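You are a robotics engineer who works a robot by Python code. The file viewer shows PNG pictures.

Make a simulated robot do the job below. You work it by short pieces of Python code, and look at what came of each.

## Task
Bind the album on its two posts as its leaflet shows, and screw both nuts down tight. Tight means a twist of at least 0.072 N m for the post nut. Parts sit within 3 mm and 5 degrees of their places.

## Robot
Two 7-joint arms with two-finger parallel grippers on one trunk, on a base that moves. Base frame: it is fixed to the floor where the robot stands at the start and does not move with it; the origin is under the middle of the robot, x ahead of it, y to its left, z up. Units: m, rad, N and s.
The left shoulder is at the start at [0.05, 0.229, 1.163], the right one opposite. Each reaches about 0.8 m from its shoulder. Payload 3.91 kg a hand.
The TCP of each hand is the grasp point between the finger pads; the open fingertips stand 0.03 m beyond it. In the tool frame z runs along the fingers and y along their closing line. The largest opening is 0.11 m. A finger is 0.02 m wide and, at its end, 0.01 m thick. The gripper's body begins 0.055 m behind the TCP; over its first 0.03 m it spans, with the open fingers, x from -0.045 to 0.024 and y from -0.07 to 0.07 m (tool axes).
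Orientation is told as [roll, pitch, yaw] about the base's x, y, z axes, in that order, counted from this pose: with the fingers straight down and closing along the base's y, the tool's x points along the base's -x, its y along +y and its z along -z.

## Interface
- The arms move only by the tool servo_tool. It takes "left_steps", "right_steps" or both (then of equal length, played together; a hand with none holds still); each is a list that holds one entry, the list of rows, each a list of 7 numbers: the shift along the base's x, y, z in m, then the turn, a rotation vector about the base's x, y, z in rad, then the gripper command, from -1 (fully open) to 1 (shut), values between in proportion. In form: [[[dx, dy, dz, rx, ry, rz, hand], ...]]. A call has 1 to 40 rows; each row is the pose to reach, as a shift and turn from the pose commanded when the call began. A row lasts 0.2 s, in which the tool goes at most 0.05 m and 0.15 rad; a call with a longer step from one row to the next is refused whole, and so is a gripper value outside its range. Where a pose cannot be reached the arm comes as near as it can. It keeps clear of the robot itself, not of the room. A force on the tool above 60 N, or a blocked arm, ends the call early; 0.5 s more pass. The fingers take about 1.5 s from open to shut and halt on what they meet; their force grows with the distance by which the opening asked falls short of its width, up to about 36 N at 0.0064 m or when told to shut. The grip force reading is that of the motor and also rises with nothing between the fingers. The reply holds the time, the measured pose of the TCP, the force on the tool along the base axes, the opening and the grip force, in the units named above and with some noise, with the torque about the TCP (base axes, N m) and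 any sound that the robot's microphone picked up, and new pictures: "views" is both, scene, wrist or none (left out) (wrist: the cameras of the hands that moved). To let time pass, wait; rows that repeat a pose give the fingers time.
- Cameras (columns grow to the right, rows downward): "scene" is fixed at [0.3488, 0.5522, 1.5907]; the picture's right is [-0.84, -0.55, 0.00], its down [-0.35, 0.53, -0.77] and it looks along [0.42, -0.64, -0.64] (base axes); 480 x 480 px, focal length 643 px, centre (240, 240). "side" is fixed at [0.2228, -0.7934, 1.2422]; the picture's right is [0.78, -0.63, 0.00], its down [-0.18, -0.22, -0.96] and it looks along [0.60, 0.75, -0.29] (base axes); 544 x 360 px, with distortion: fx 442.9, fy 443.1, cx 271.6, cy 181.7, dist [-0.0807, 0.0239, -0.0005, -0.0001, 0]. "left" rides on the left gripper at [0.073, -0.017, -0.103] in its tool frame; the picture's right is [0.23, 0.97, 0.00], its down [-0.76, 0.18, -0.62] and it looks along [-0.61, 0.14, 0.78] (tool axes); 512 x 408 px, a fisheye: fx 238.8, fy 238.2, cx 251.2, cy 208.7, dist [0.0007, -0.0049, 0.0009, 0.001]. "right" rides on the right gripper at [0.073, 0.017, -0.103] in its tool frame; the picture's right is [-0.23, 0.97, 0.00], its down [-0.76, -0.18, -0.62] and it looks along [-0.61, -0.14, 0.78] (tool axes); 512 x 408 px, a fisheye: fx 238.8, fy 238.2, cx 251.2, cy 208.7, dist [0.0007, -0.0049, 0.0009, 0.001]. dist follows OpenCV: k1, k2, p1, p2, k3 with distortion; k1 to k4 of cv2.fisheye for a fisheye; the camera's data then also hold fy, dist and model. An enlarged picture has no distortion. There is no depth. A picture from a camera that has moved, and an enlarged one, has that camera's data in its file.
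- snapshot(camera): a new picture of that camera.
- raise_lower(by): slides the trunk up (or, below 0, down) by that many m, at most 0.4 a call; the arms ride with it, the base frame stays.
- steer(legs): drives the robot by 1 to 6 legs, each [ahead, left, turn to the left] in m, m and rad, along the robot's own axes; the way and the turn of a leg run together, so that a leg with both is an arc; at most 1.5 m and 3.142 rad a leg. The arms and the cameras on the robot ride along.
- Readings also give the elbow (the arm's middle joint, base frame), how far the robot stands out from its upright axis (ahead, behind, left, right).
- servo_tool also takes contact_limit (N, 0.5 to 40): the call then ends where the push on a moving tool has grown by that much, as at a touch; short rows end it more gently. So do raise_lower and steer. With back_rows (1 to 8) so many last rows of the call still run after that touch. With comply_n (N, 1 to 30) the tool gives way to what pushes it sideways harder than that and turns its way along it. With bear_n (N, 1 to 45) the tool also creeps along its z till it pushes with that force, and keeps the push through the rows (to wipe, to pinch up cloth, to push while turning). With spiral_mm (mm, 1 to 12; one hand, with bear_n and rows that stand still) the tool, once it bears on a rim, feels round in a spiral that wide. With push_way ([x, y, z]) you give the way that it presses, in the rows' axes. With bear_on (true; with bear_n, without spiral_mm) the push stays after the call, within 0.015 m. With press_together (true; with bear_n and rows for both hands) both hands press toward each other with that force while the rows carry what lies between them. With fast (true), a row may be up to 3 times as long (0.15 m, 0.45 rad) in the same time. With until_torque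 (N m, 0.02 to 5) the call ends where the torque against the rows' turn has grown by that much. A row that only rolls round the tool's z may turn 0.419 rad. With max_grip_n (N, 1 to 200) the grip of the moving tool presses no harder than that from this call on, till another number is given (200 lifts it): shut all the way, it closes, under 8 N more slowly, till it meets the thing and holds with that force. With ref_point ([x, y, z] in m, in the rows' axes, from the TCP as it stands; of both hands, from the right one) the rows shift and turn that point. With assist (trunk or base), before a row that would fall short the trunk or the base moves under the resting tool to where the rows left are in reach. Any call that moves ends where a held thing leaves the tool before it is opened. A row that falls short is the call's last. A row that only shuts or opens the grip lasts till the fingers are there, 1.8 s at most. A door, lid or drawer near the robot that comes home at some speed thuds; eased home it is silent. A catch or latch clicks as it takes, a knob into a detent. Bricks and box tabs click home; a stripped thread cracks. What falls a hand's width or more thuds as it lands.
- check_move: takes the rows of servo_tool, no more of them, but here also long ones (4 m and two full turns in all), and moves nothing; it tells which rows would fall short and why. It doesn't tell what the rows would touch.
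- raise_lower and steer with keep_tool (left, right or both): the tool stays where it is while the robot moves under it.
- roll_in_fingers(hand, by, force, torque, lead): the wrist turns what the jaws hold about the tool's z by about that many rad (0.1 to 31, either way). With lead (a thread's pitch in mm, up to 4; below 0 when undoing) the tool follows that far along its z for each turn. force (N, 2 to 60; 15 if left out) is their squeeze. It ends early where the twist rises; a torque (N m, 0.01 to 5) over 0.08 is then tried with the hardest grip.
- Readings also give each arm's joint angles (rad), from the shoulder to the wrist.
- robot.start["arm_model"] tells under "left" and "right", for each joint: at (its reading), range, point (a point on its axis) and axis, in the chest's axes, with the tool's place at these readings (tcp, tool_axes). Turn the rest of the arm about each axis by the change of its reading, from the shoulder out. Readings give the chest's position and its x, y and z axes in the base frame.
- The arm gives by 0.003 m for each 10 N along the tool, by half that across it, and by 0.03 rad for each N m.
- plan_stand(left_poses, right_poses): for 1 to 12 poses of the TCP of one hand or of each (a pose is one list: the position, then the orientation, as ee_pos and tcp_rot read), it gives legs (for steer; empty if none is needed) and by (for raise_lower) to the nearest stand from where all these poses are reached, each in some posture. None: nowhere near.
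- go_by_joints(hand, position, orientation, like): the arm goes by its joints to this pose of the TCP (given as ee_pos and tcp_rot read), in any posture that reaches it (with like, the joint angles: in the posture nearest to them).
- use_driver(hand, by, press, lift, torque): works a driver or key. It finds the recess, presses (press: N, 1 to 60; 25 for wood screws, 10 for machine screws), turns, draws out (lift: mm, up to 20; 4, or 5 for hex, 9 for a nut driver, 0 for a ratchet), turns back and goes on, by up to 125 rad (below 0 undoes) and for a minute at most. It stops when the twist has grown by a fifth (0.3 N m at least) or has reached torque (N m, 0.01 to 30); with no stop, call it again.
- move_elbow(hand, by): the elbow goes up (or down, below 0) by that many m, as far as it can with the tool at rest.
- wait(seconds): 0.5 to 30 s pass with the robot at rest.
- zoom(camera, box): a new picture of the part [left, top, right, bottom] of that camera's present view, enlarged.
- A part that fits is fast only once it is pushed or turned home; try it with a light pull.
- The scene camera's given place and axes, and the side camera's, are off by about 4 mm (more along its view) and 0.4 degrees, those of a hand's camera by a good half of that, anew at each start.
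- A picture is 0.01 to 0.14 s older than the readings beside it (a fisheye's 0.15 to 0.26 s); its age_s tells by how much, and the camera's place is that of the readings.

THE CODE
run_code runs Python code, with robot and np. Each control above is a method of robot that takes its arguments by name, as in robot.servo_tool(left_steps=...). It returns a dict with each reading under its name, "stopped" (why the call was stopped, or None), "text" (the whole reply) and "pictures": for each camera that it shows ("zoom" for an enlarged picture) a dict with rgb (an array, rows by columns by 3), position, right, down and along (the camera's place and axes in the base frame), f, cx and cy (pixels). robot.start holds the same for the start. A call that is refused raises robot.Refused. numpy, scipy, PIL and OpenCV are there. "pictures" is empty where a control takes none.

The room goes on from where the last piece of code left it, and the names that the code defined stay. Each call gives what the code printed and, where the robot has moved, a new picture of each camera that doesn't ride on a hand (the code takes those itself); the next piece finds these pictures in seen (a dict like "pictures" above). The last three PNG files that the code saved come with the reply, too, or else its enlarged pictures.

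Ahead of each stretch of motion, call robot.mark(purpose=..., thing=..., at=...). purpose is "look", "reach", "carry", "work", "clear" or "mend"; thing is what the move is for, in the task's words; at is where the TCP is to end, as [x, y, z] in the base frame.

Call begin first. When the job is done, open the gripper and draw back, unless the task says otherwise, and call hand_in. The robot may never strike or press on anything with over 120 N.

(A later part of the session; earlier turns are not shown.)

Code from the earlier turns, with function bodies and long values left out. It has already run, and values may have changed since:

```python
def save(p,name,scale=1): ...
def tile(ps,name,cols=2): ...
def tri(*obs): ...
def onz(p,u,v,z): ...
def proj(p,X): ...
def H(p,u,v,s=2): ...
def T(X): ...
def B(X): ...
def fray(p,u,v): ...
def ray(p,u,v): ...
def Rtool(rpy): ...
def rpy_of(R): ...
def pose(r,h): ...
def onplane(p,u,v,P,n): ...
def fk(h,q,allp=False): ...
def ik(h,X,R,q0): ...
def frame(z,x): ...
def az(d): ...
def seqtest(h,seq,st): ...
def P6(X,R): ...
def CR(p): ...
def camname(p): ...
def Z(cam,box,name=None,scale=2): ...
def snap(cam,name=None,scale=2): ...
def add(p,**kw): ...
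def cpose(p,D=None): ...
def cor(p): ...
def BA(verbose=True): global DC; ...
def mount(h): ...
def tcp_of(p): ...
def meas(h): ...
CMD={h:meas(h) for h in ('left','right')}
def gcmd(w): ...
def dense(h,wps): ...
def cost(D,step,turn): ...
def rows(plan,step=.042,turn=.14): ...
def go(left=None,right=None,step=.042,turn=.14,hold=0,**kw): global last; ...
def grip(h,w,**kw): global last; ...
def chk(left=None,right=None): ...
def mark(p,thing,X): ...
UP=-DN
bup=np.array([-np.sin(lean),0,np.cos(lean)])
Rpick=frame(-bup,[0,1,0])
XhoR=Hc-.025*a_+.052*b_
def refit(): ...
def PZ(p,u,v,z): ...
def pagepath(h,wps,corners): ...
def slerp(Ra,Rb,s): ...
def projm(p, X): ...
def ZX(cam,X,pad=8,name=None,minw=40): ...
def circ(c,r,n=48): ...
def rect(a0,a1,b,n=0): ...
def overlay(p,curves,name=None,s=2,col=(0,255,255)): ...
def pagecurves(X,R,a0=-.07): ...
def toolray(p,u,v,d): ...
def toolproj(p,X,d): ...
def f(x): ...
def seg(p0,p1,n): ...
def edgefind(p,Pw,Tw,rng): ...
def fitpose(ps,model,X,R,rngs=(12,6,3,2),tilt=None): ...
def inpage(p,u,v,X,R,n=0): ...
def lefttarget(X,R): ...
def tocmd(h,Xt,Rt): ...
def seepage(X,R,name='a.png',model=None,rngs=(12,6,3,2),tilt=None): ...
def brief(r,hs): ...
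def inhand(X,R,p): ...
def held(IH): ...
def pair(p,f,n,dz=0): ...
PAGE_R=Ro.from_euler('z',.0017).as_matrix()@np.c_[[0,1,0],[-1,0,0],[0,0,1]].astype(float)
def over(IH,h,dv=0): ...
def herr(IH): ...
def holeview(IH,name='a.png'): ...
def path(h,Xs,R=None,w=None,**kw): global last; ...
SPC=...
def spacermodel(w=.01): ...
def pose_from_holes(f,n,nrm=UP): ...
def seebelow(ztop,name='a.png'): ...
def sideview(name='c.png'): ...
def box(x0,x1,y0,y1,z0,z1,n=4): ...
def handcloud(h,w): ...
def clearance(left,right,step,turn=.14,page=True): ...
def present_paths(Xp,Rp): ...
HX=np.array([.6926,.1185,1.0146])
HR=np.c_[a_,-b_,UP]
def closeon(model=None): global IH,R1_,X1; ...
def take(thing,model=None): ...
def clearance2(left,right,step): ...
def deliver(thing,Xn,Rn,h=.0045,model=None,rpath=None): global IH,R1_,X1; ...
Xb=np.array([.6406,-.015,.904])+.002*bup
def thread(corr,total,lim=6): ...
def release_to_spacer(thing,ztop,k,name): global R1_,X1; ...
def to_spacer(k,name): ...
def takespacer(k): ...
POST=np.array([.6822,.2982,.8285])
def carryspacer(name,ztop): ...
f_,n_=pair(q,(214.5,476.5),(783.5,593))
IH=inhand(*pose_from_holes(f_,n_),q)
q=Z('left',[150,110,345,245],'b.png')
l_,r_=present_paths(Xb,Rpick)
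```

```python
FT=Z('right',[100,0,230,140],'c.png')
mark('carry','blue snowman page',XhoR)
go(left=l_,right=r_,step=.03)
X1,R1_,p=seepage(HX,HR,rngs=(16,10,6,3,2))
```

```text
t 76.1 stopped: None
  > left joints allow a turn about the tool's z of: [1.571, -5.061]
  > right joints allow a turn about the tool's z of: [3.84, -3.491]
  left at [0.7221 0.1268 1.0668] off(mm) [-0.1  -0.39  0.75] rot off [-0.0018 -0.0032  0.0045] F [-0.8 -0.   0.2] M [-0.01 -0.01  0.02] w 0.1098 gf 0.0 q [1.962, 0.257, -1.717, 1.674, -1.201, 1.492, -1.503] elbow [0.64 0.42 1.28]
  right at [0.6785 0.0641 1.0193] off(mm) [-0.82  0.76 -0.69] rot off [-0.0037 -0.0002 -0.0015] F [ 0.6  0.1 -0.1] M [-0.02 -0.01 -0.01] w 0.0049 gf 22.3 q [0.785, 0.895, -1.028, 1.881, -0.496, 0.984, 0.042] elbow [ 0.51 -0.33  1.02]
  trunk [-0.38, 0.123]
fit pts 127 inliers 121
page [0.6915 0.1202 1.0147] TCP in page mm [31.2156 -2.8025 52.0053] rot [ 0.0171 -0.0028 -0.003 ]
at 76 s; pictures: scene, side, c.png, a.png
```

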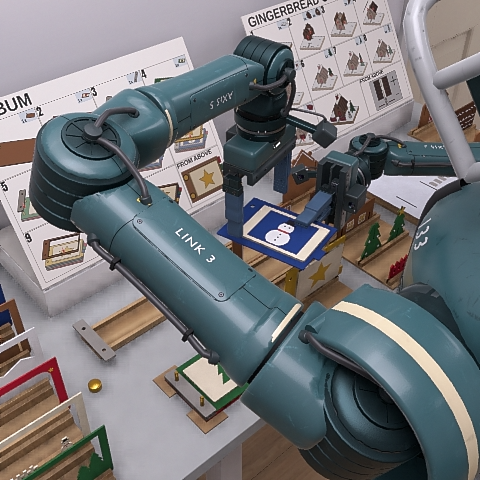

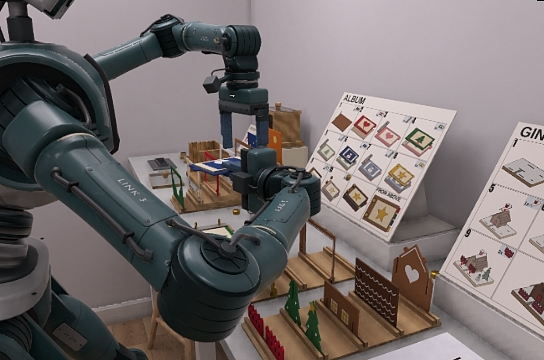

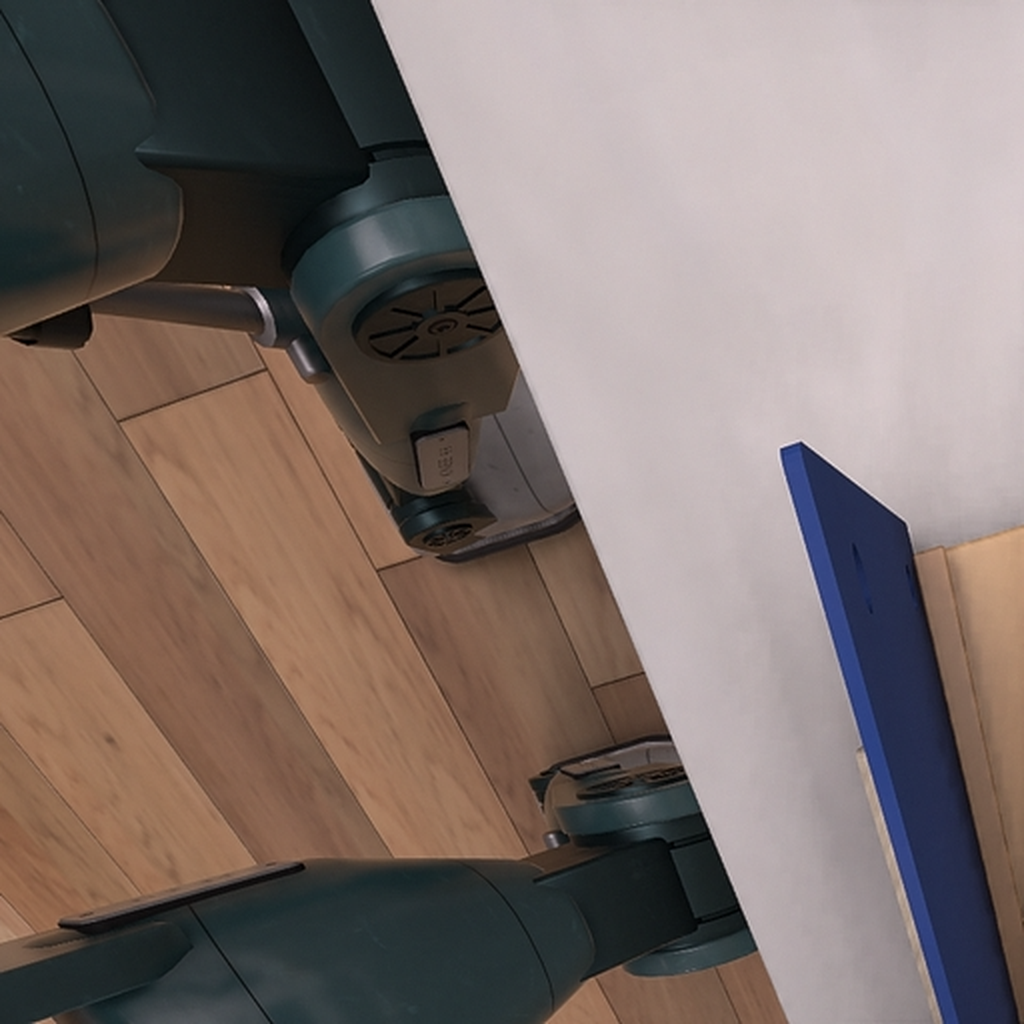

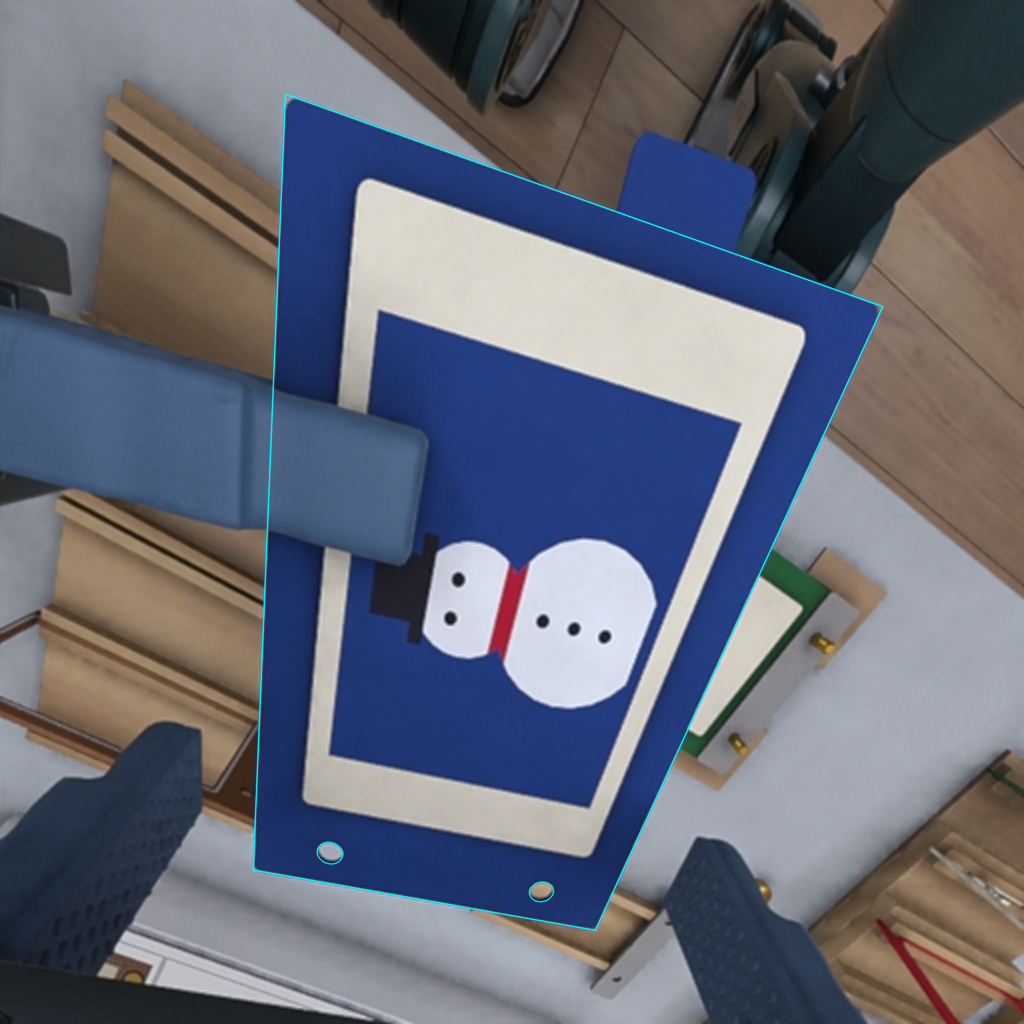

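```python
FT2=Z('left',[250,0,420,90])
Xy=np.array([.7022,-.015,.904])+.002*bup
if take('blue snowman page'):
    deliver('blue snowman page',Xy,Rpick)
```

```text
t 77.5 stopped: None
  > left joints allow a turn about the tool's z of: [1.571, -5.061]
  left at [0.7211 0.1297 1.0392] off(mm) [0.65 0.7  2.44] rot off [-0.0006  0.0017  0.0001] F [ 0.5  0.7 -0.1] M [-0.05  0.03  0.01] w 0.1098 gf 0.0 q [1.913, 0.276, -1.745, 1.717, -1.253, 1.433, -1.485] elbow [0.65 0.42 1.26]
  trunk [-0.38, 0.123]
fit pts 126 inliers 123
page [0.6923 0.1215 1.0162] TCP in page mm [29.87    0.1133 23.0723] rot [-0.0018  0.0015  0.0023]
t 78.4 stopped: None
  > left joints allow a turn about the tool's z of: [1.571, -5.061]
  left at [0.7211 0.1297 1.039 ] off(mm) [0.65 0.66 2.22] rot off [-0.0011  0.0017  0.0002] F [-0.5 -0.   1. ] M [-0.01 -0.   -0.01] w 0.0992 gf 19.1 q [1.913, 0.276, -1.745, 1.717, -1.253, 1.433, -1.485] elbow [0.65 0.42 1.26]
  trunk [-0.38, 0.123]
fit pts 124 inliers 111
page [0.6922 0.1217 1.0168] TCP in page mm [29.9466 -0.1222 22.2238] rot [-0.0021  0.0017  0.0017]
t 79.2 stopped: None
  > right joints allow a turn about the tool's z of: [3.84, -3.491]
  right at [0.6784 0.0638 1.0192] off(mm) [-0.88  0.46 -0.82] rot off [-0.0046 -0.0008 -0.0003] F [ 0.4 -1.1  0.7] M [ 0.01 -0.05  0.  ] w 0.0238 gf 0.0 q [0.785, 0.895, -1.03, 1.88, -0.497, 0.984, 0.044] elbow [ 0.51 -0.33  1.02]
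  trunk [-0.38, 0.123]
t 80.0 stopped: None
  > right joints allow a turn about the tool's z of: [3.84, -3.491]
  right at [0.6884 0.0257 1.0204] off(mm) [-1.28  1.06  0.42] rot off [-0.005  -0.     -0.0028] F [-0.9 -0.2  0. ] M [-0.    0.01  0.01] w 0.0298 gf 0.1 q [0.768, 0.962, -0.984, 1.824, -0.445, 1.098, 0.003] elbow [ 0.5  -0.35  1.03]
  trunk [-0.38, 0.123]
[0.02  0.028 0.032 0.035 0.041 0.047 0.058 0.072 0.087 0.101 0.089 0.081
 0.08  0.082 0.083 0.082]
t 84.1 stopped: None
  > left joints allow a turn about the tool's z of: [2.793, -3.142]
  > right joints allow a turn about the tool's z of: [3.316, -2.793]
  left at [0.683  0.2669 0.8574] off(mm) [ 0.66 -0.8   2.22] rot off [ 0.0022 -0.0031 -0.0012] F [-0.6 -0.3  0.7] M [-0.02 -0.01 -0.02] w 0.0992 gf 19.4 q [1.752, 0.607, -2.18, 2.046, -1.676, 1.056, -0.15] elbow [0.62 0.52 1.2 ]
  right at [ 0.6981 -0.0137  0.9511] off(mm) [-1.23  1.3   0.23] rot off [ 0.003  -0.0081 -0.0012] F [-0.2 -0.5  0.2] M [0.03 0.01 0.02] w 0.0298 gf 0.0 q [1.319, 0.756, -1.349, 2.11, -1.77, 1.684, -0.246] elbow [ 0.6  -0.3   1.11]
  trunk [-0.38, 0.123]
fit pts 134 inliers 128
page [0.683  0.237  0.8351] TCP in page mm [29.9635 -0.1347 22.2179] rot [-0.0026  0.0026  0.0015]
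holes minus post tops mm [ 0.74 -1.27  6.9 ] [ 0.74 -1.21  6.74] normal [-0.0027 -0.0031  1.    ]
at 84 s; pictures: scene, side, b.png, a.png
```

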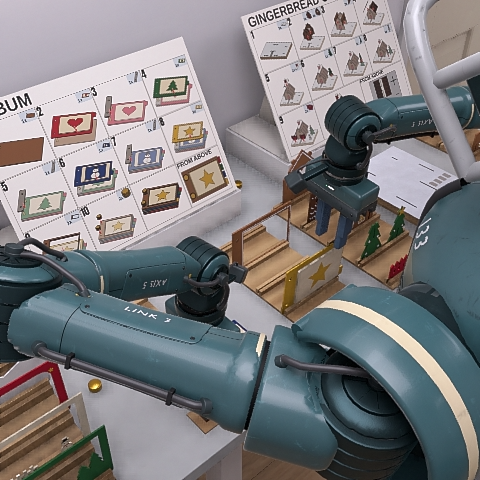

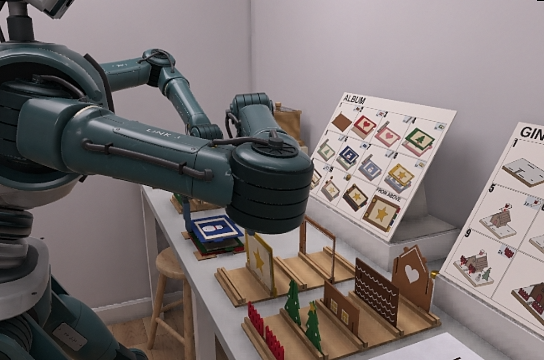

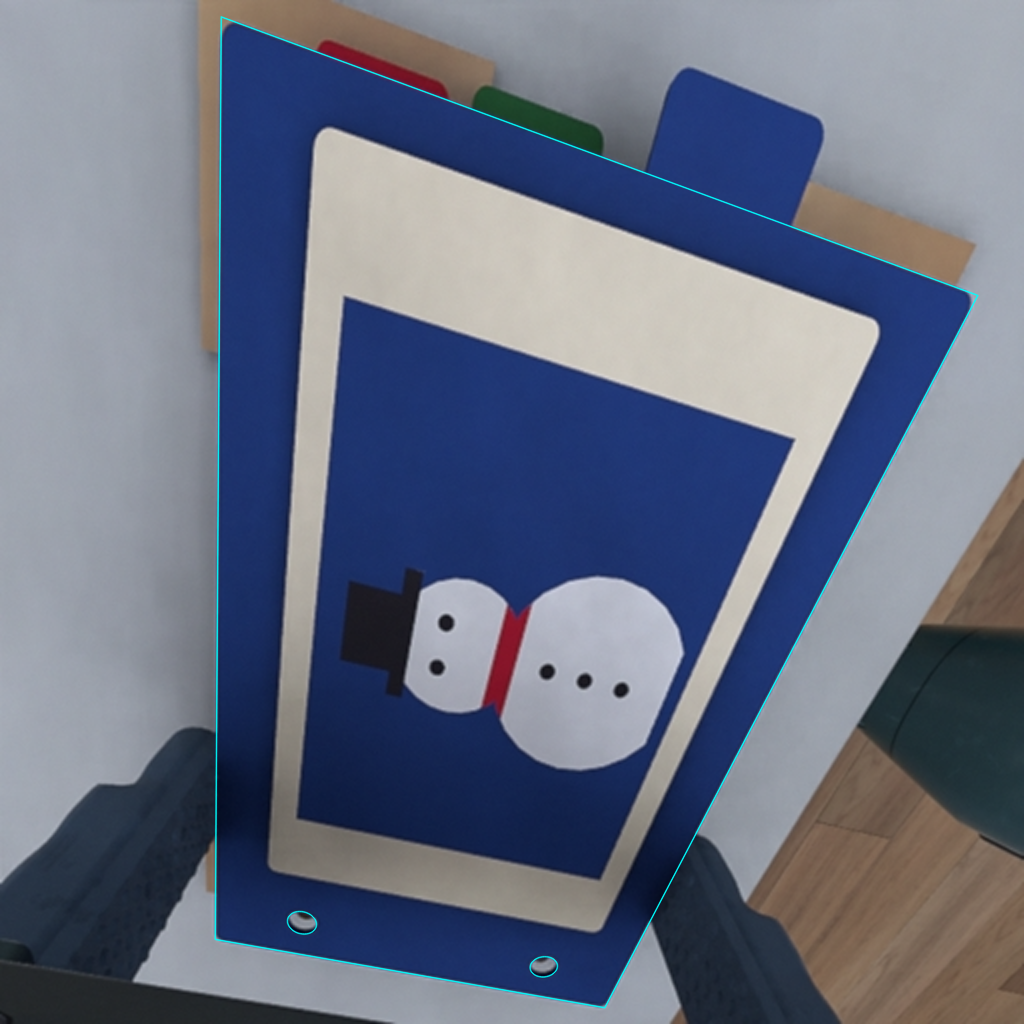

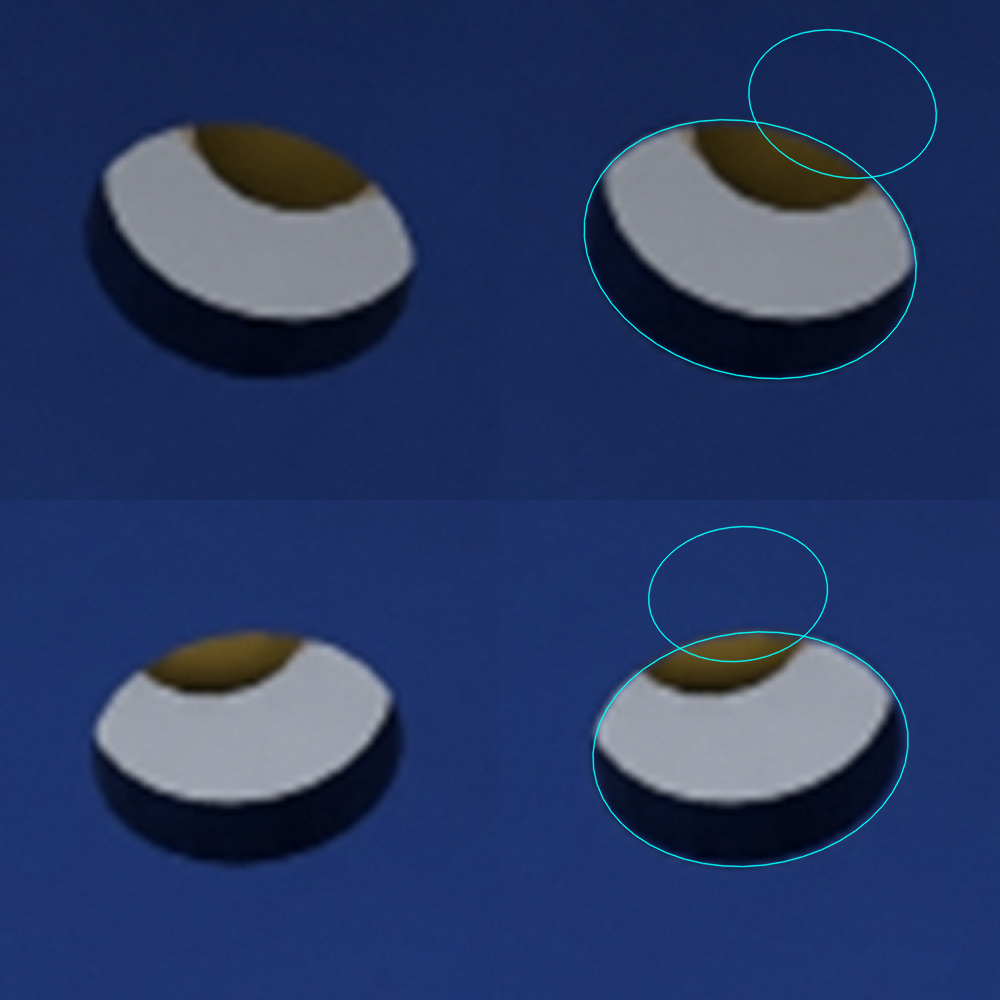

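```python
p=Z('left',[145,0,375,240]);print(PZ(p,976,245,.83-.0296)+[.0628,.1428,0]-POST)
thread([0,.0009],.0165)
herr(IH);q=Z('left',[150,110,345,245],'b.png')
```

```text
[ 0.0003 -0.0012 -0.0281]
t 86.8 stopped: None
  > left joints allow a turn about the tool's z of: [2.793, -3.142]
  left at [0.6825 0.2692 0.8405] off(mm) [0.13 0.64 1.78] rot off [ 0.0026 -0.0013 -0.0007] F [-0.  -0.2  0.2] M [ 0.    0.02 -0.01] w 0.0992 gf 19.2 q [1.716, 0.599, -2.194, 2.023, -1.71, 1.033, -0.145] elbow [0.63 0.52 1.19]
  trunk [-0.38, 0.123]
holes minus post tops mm [  0.15   1.08 -10.08] [  0.15   1.11 -10.13] normal [-0.0008 -0.0035  1.    ]
at 87 s; pictures: scene, side, b.png
```

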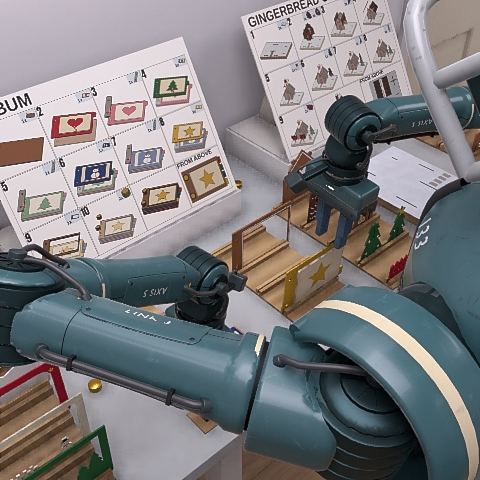

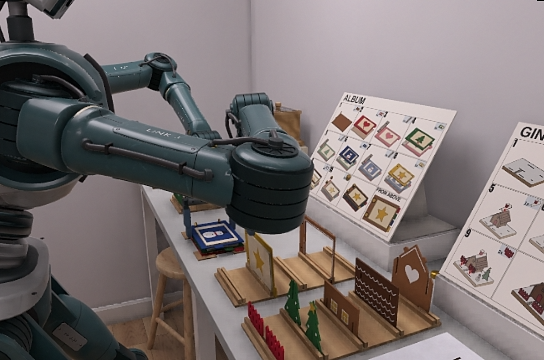

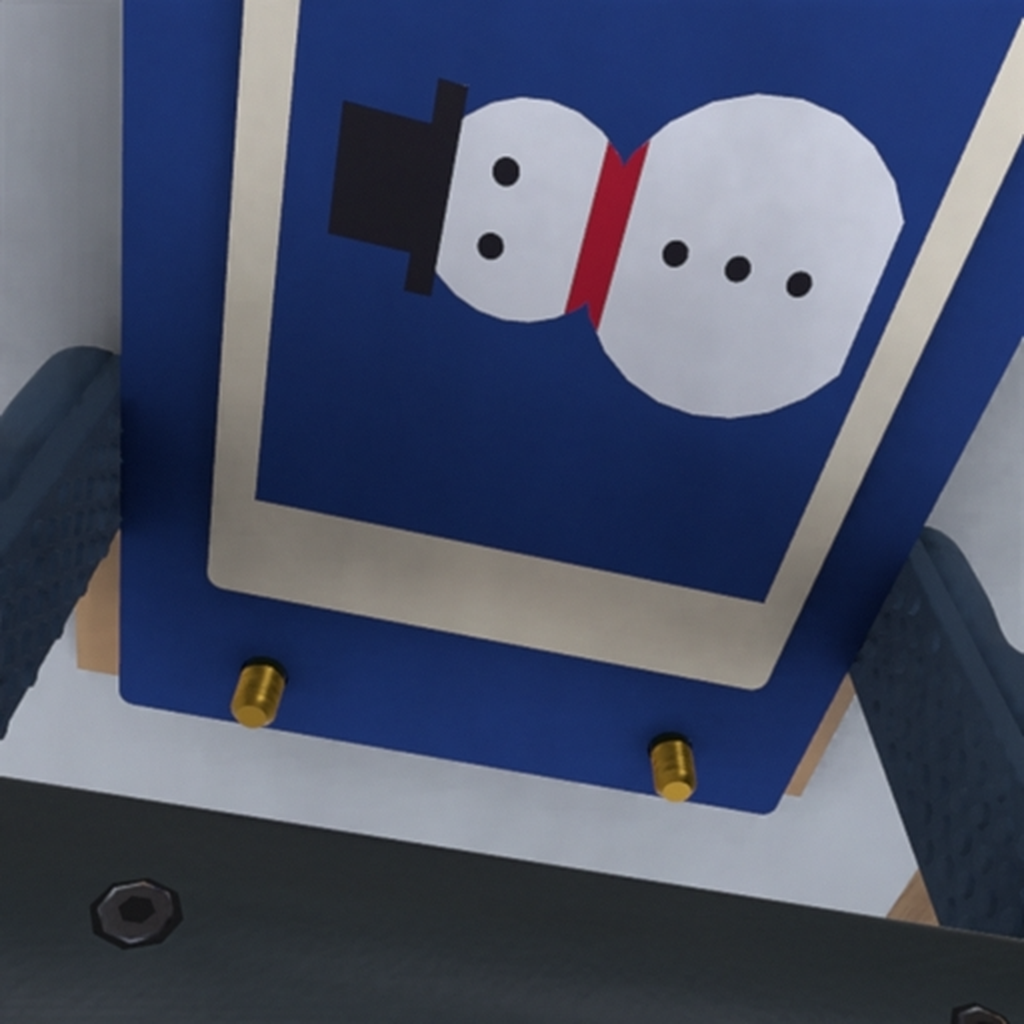

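```python
def release(thing,ztop,model=None):
    global X1,R1_
    X1,R1_=held(IH)
    mark('clear',thing,CMD['left'][0]+.04*UP)
    grip('left',.11)
    X1,R1_,p=seepage(X1*[1,1,0]+[0,0,ztop],PAGE_R,name='b.png',model=model)
    return abs(X1[2]-ztop)<.0025
if release('blue snowman page',.8132):
    q=to_spacer(1,'third spacer');snap('left','c.png')
```

```text
t 87.3 stopped: None
  > left joints allow a turn about the tool's z of: [2.793, -3.142]
  left at [0.6825 0.2692 0.8404] off(mm) [0.16 0.68 1.7 ] rot off [ 0.0027 -0.0008 -0.0005] F [-0.1 -0.   0. ] M [ 0.01 -0.02  0.01] w 0.1098 gf 0.0 q [1.716, 0.599, -2.194, 2.023, -1.71, 1.033, -0.145] elbow [0.63 0.52 1.19]
  trunk [-0.38, 0.123]
fit pts 130 inliers 127
page [0.6824 0.2394 0.8135] TCP in page mm [29.9198 -0.2237 26.7784] rot [-0.0006  0.0026  0.0017]
t 89.7 stopped: None
  > left joints allow a turn about the tool's z of: [2.094, -4.014]
  left at [0.8616 0.3503 0.8537] off(mm) [-0.37  0.38  0.66] rot off [0.0005 0.0009 0.0012] F [-0.4  0.3 -0.1] M [ 0.03 -0.03  0.02] w 0.1098 gf 0.1 q [1.63, 0.55, -2.07, 1.276, -1.372, 1.141, -0.901] elbow [0.63 0.51 1.17]
  trunk [-0.38, 0.123]
at 90 s; pictures: scene, side, b.png, a.png, c.png
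```

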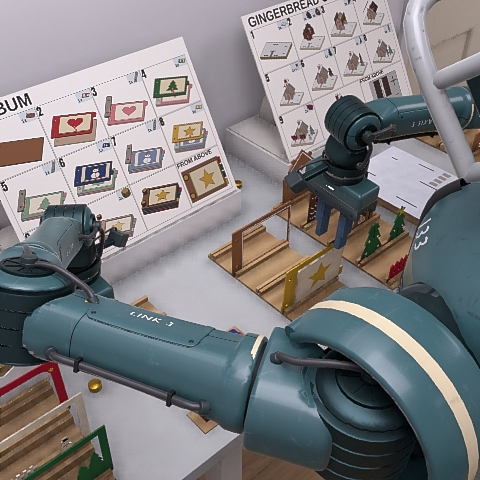

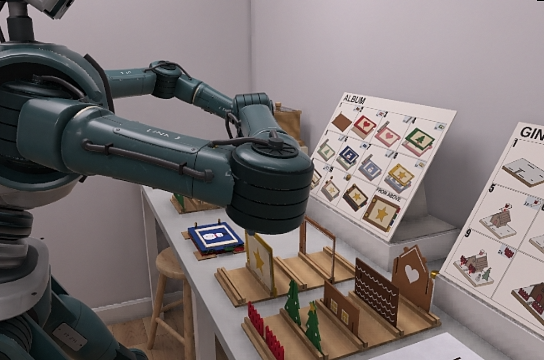

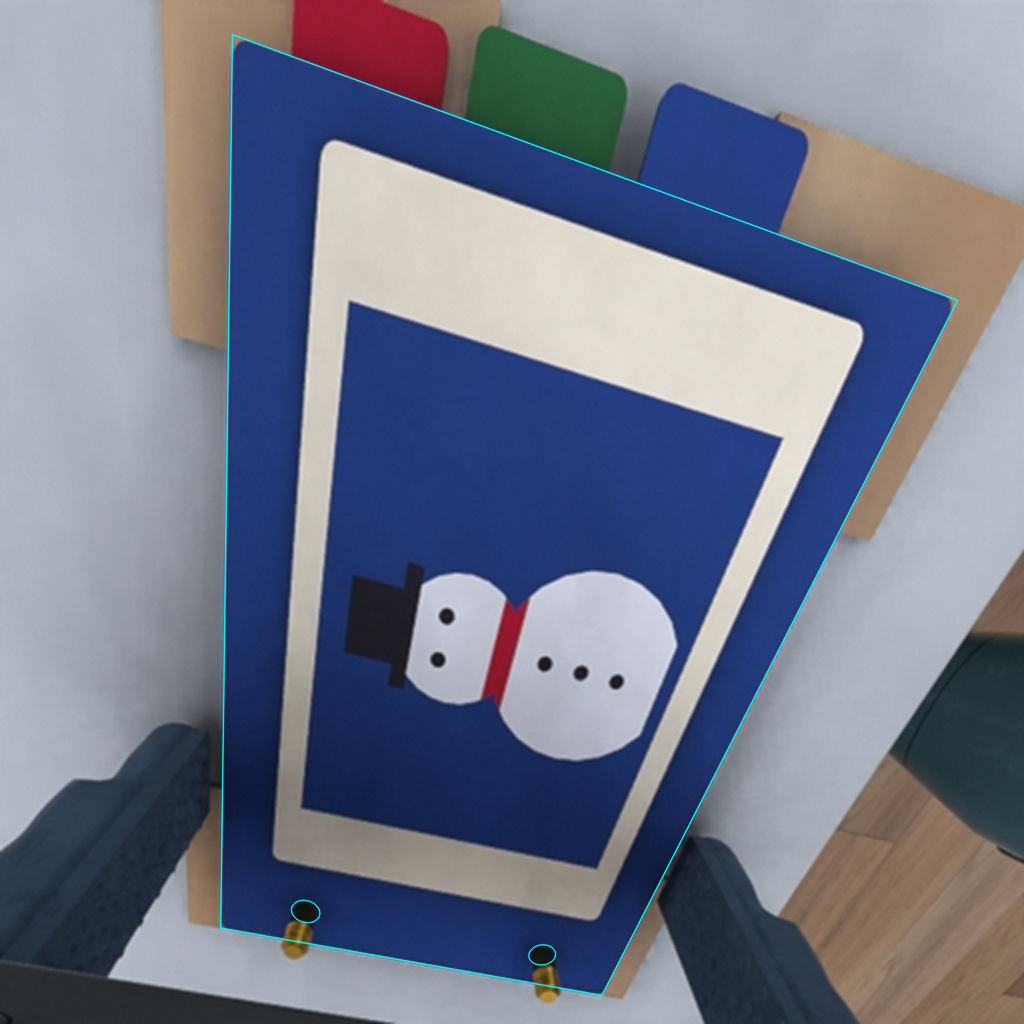

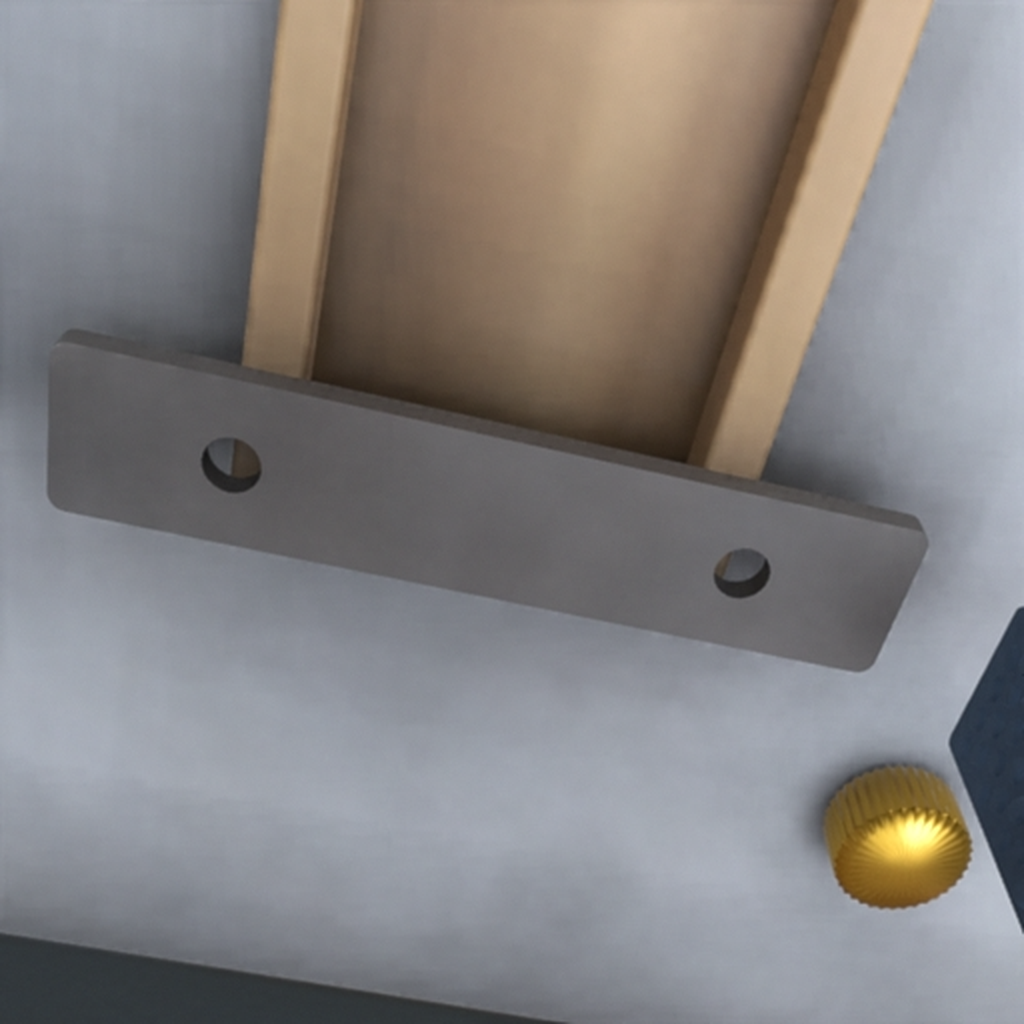

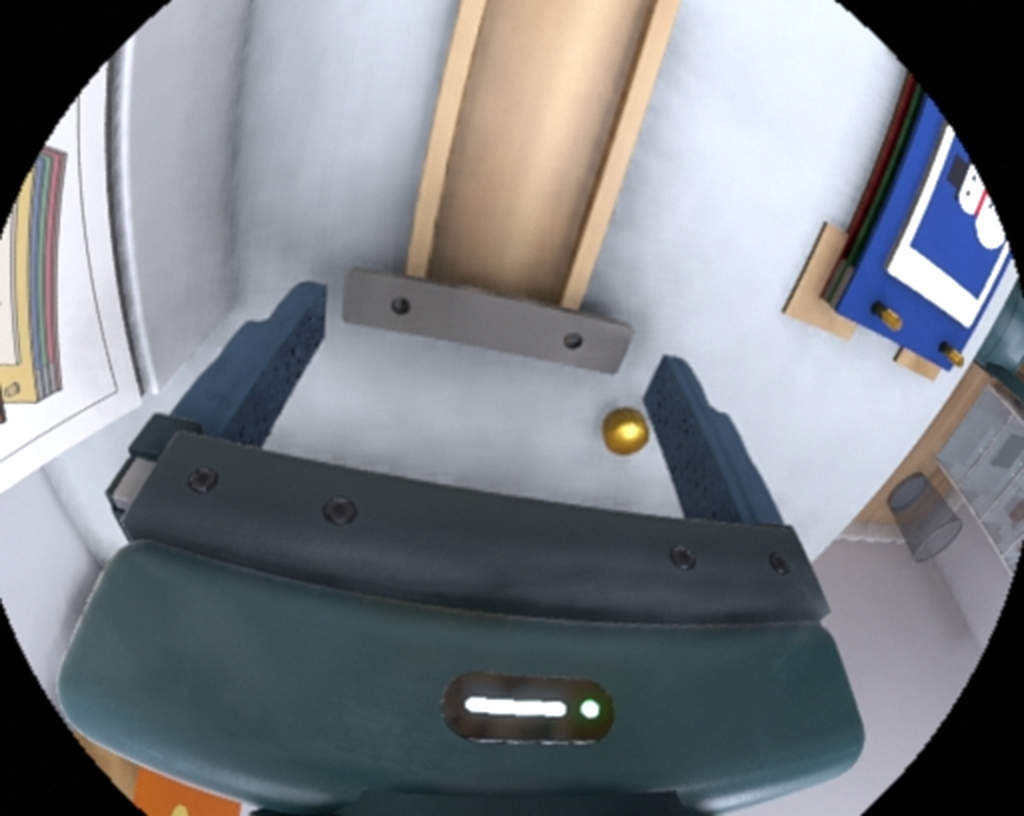

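```python
f_,n_=pair(q,(231.5,465),(742,573));print(f_,n_);SPC[1]=(f_+n_)/2
NZ1=Z('left',[290,192,336,238],'b.png')
ST=Z('left',[385,60,500,200],'c.png')
q=takespacer(1)
```

```text
[0.8941 0.35   0.8117] [0.8341 0.3499 0.8117]
t 90.8 stopped: None
  > left joints allow a turn about the tool's z of: [2.094, -4.014]
  left at [0.864  0.3484 0.8366] off(mm) [-0.53 -1.2   1.63] rot off [ 0.0018 -0.003   0.002 ] F [ 0.5  1.2 -0.1] M [-0.01 -0.01 -0.02] w 0.1098 gf 0.0 q [1.59, 0.527, -2.072, 1.234, -1.382, 1.115, -0.913] elbow [0.64 0.5  1.15]
  trunk [-0.38, 0.123]
t 91.8 stopped: None
  > left joints allow a turn about the tool's z of: [2.094, -4.014]
  left at [0.8644 0.3489 0.8366] off(mm) [-0.16 -0.67  1.64] rot off [ 0.0021 -0.0036  0.0017] F [-0.2  0.3  0.8] M [0.01 0.01 0.  ] w 0.0993 gf 19.9 q [1.59, 0.527, -2.072, 1.232, -1.382, 1.115, -0.915] elbow [0.64 0.5  1.15]
  trunk [-0.38, 0.123]
at 92 s; pictures: scene, side, b.png, c.png, a.png
```

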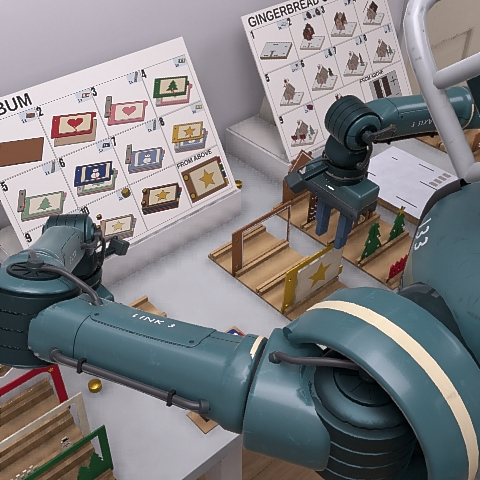

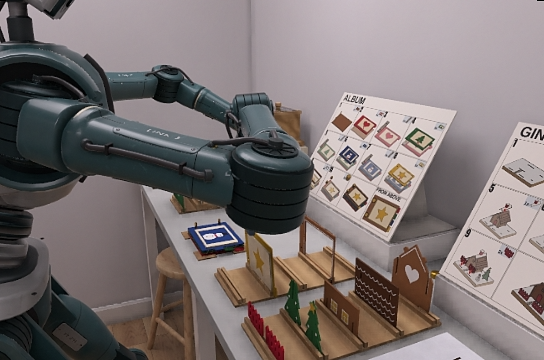

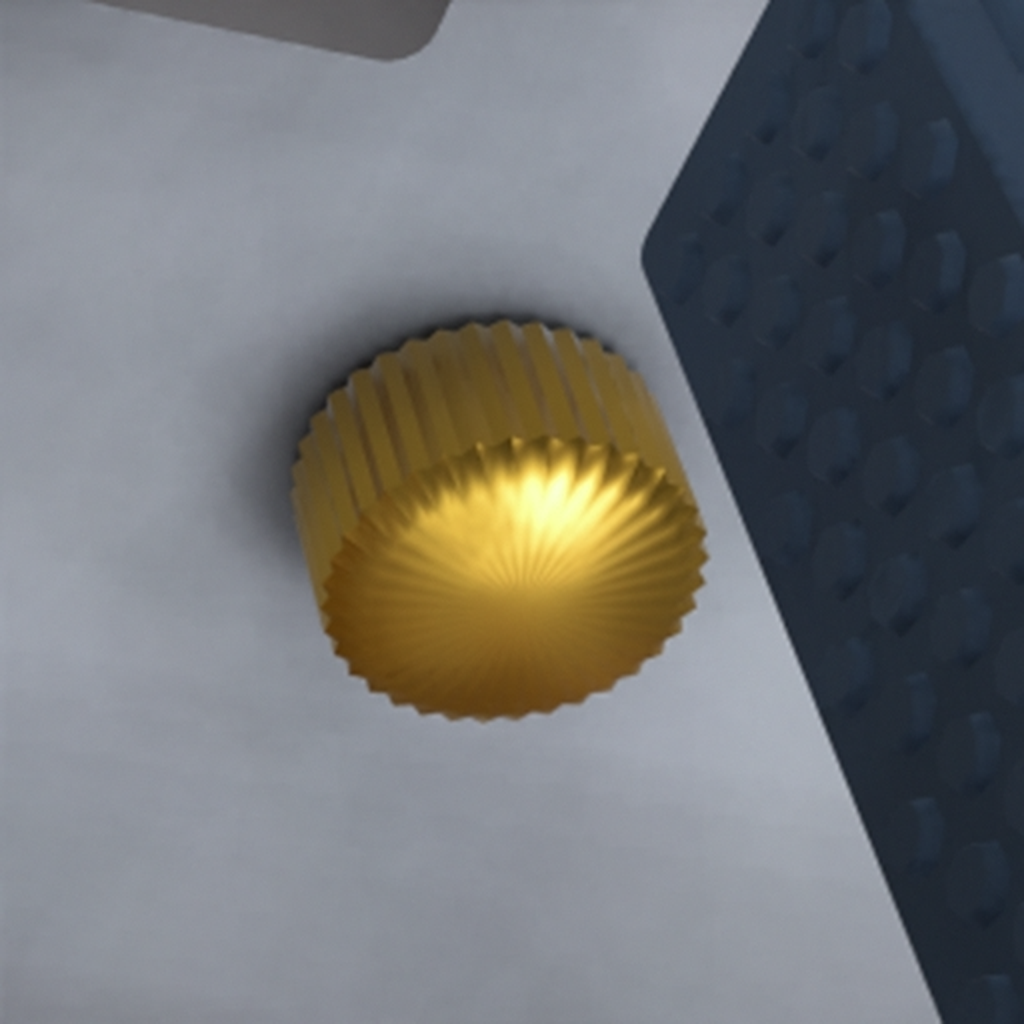

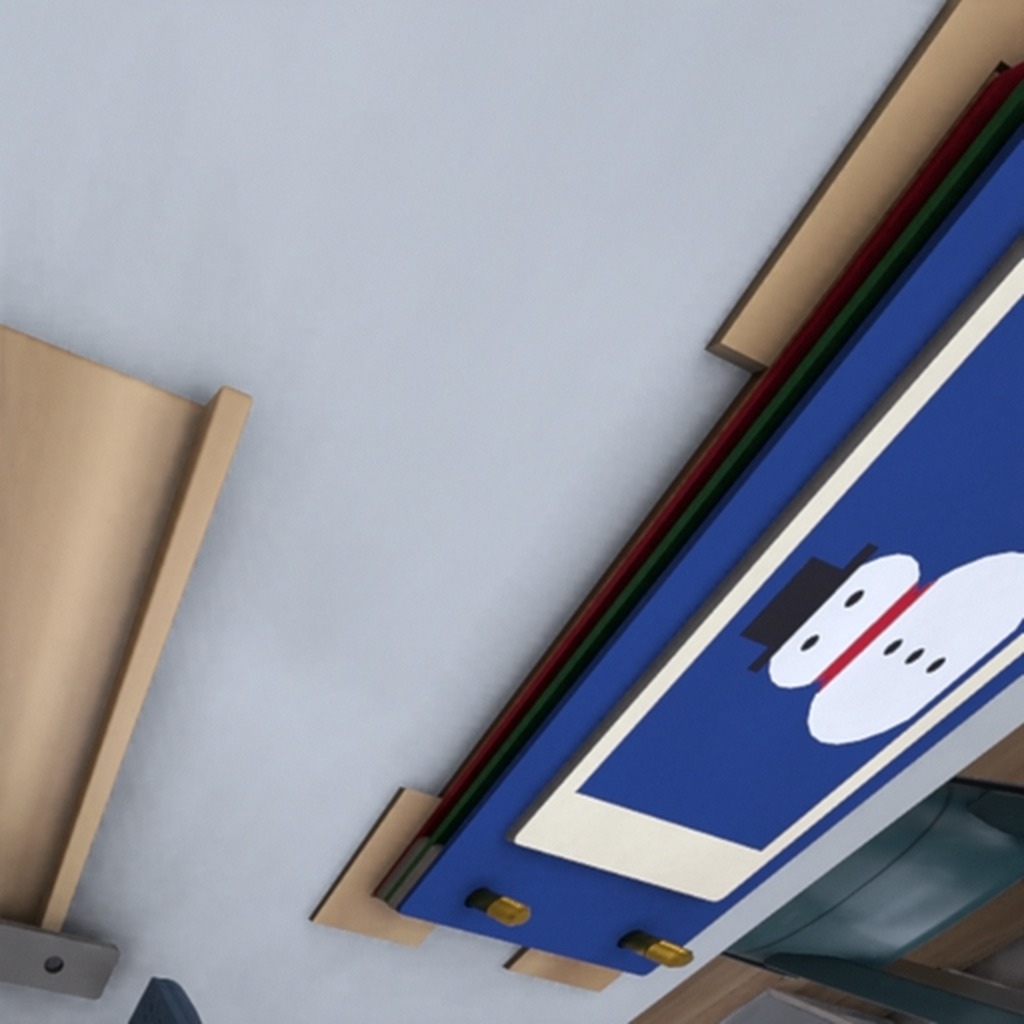

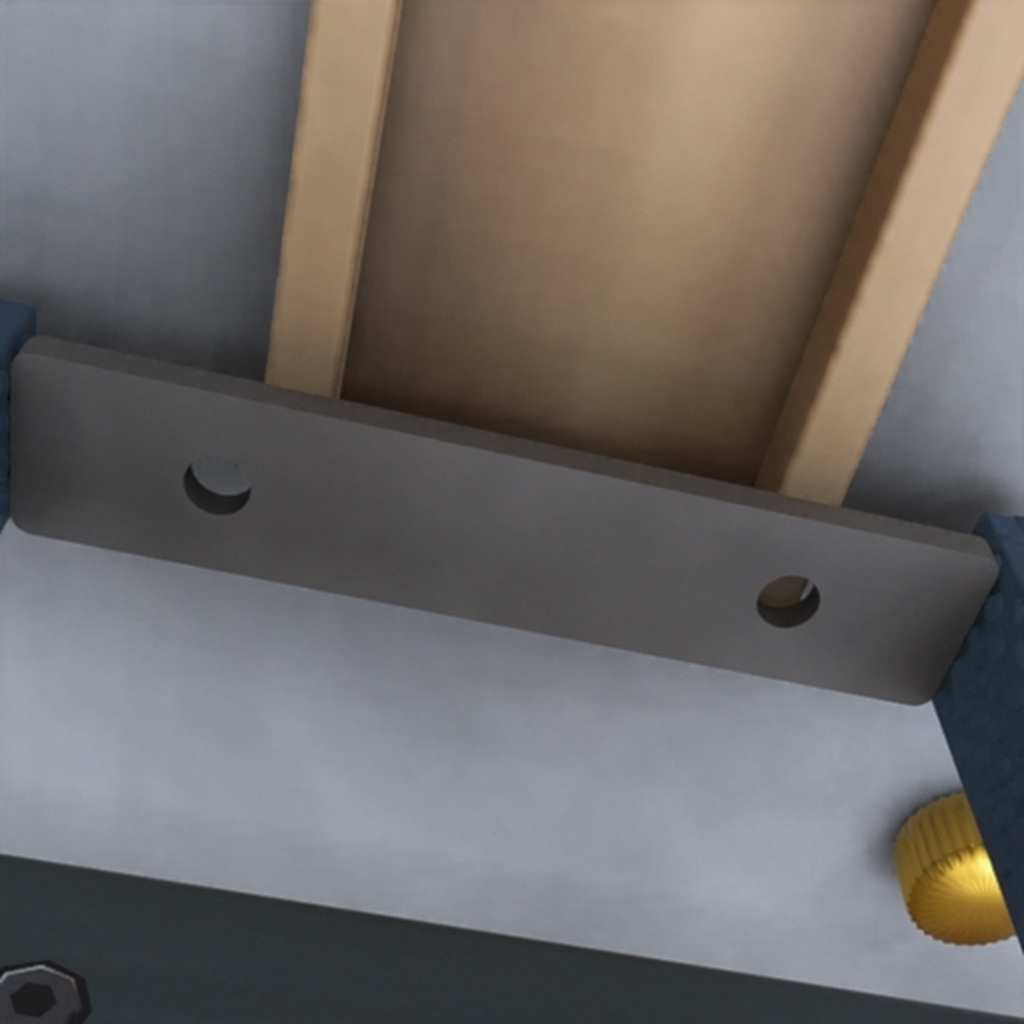

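```python
f_,n_=pair(q,(217,486),(788,601.5));print(f_,n_)
IH=inhand(*pose_from_holes(f_,n_),q)
q=carryspacer('third spacer',.813)
```

```text
[0.8943 0.3503 0.8149] [0.8343 0.3502 0.8149]
t 94.2 stopped: None
  > left joints allow a turn about the tool's z of: [2.793, -3.142]
  left at [0.6835 0.2966 0.8585] off(mm) [1.34 0.44 1.45] rot off [0.0012 0.0013 0.0009] F [-0.5  0.9 -1. ] M [-0.02  0.    0.02] w 0.0993 gf 19.7 q [1.78, 0.698, -2.213, 2.07, -1.677, 1.052, -0.222] elbow [0.61 0.54 1.2 ]
  trunk [-0.38, 0.123]
holes minus post tops mm [ 1.31 -0.21  8.21] [ 1.31 -0.26  8.29] normal [ 0.0013 -0.0012  1.    ]
fit pts 163 inliers 151
post tops from page [0.683  0.2997 0.8267] [ 0.7976  1.5308 -1.7715] [-0.0001  1.      0.0041] [-0.0039 -0.0041  1.    ]
at 94 s; pictures: scene, side, a.png, b.png, c.png
```

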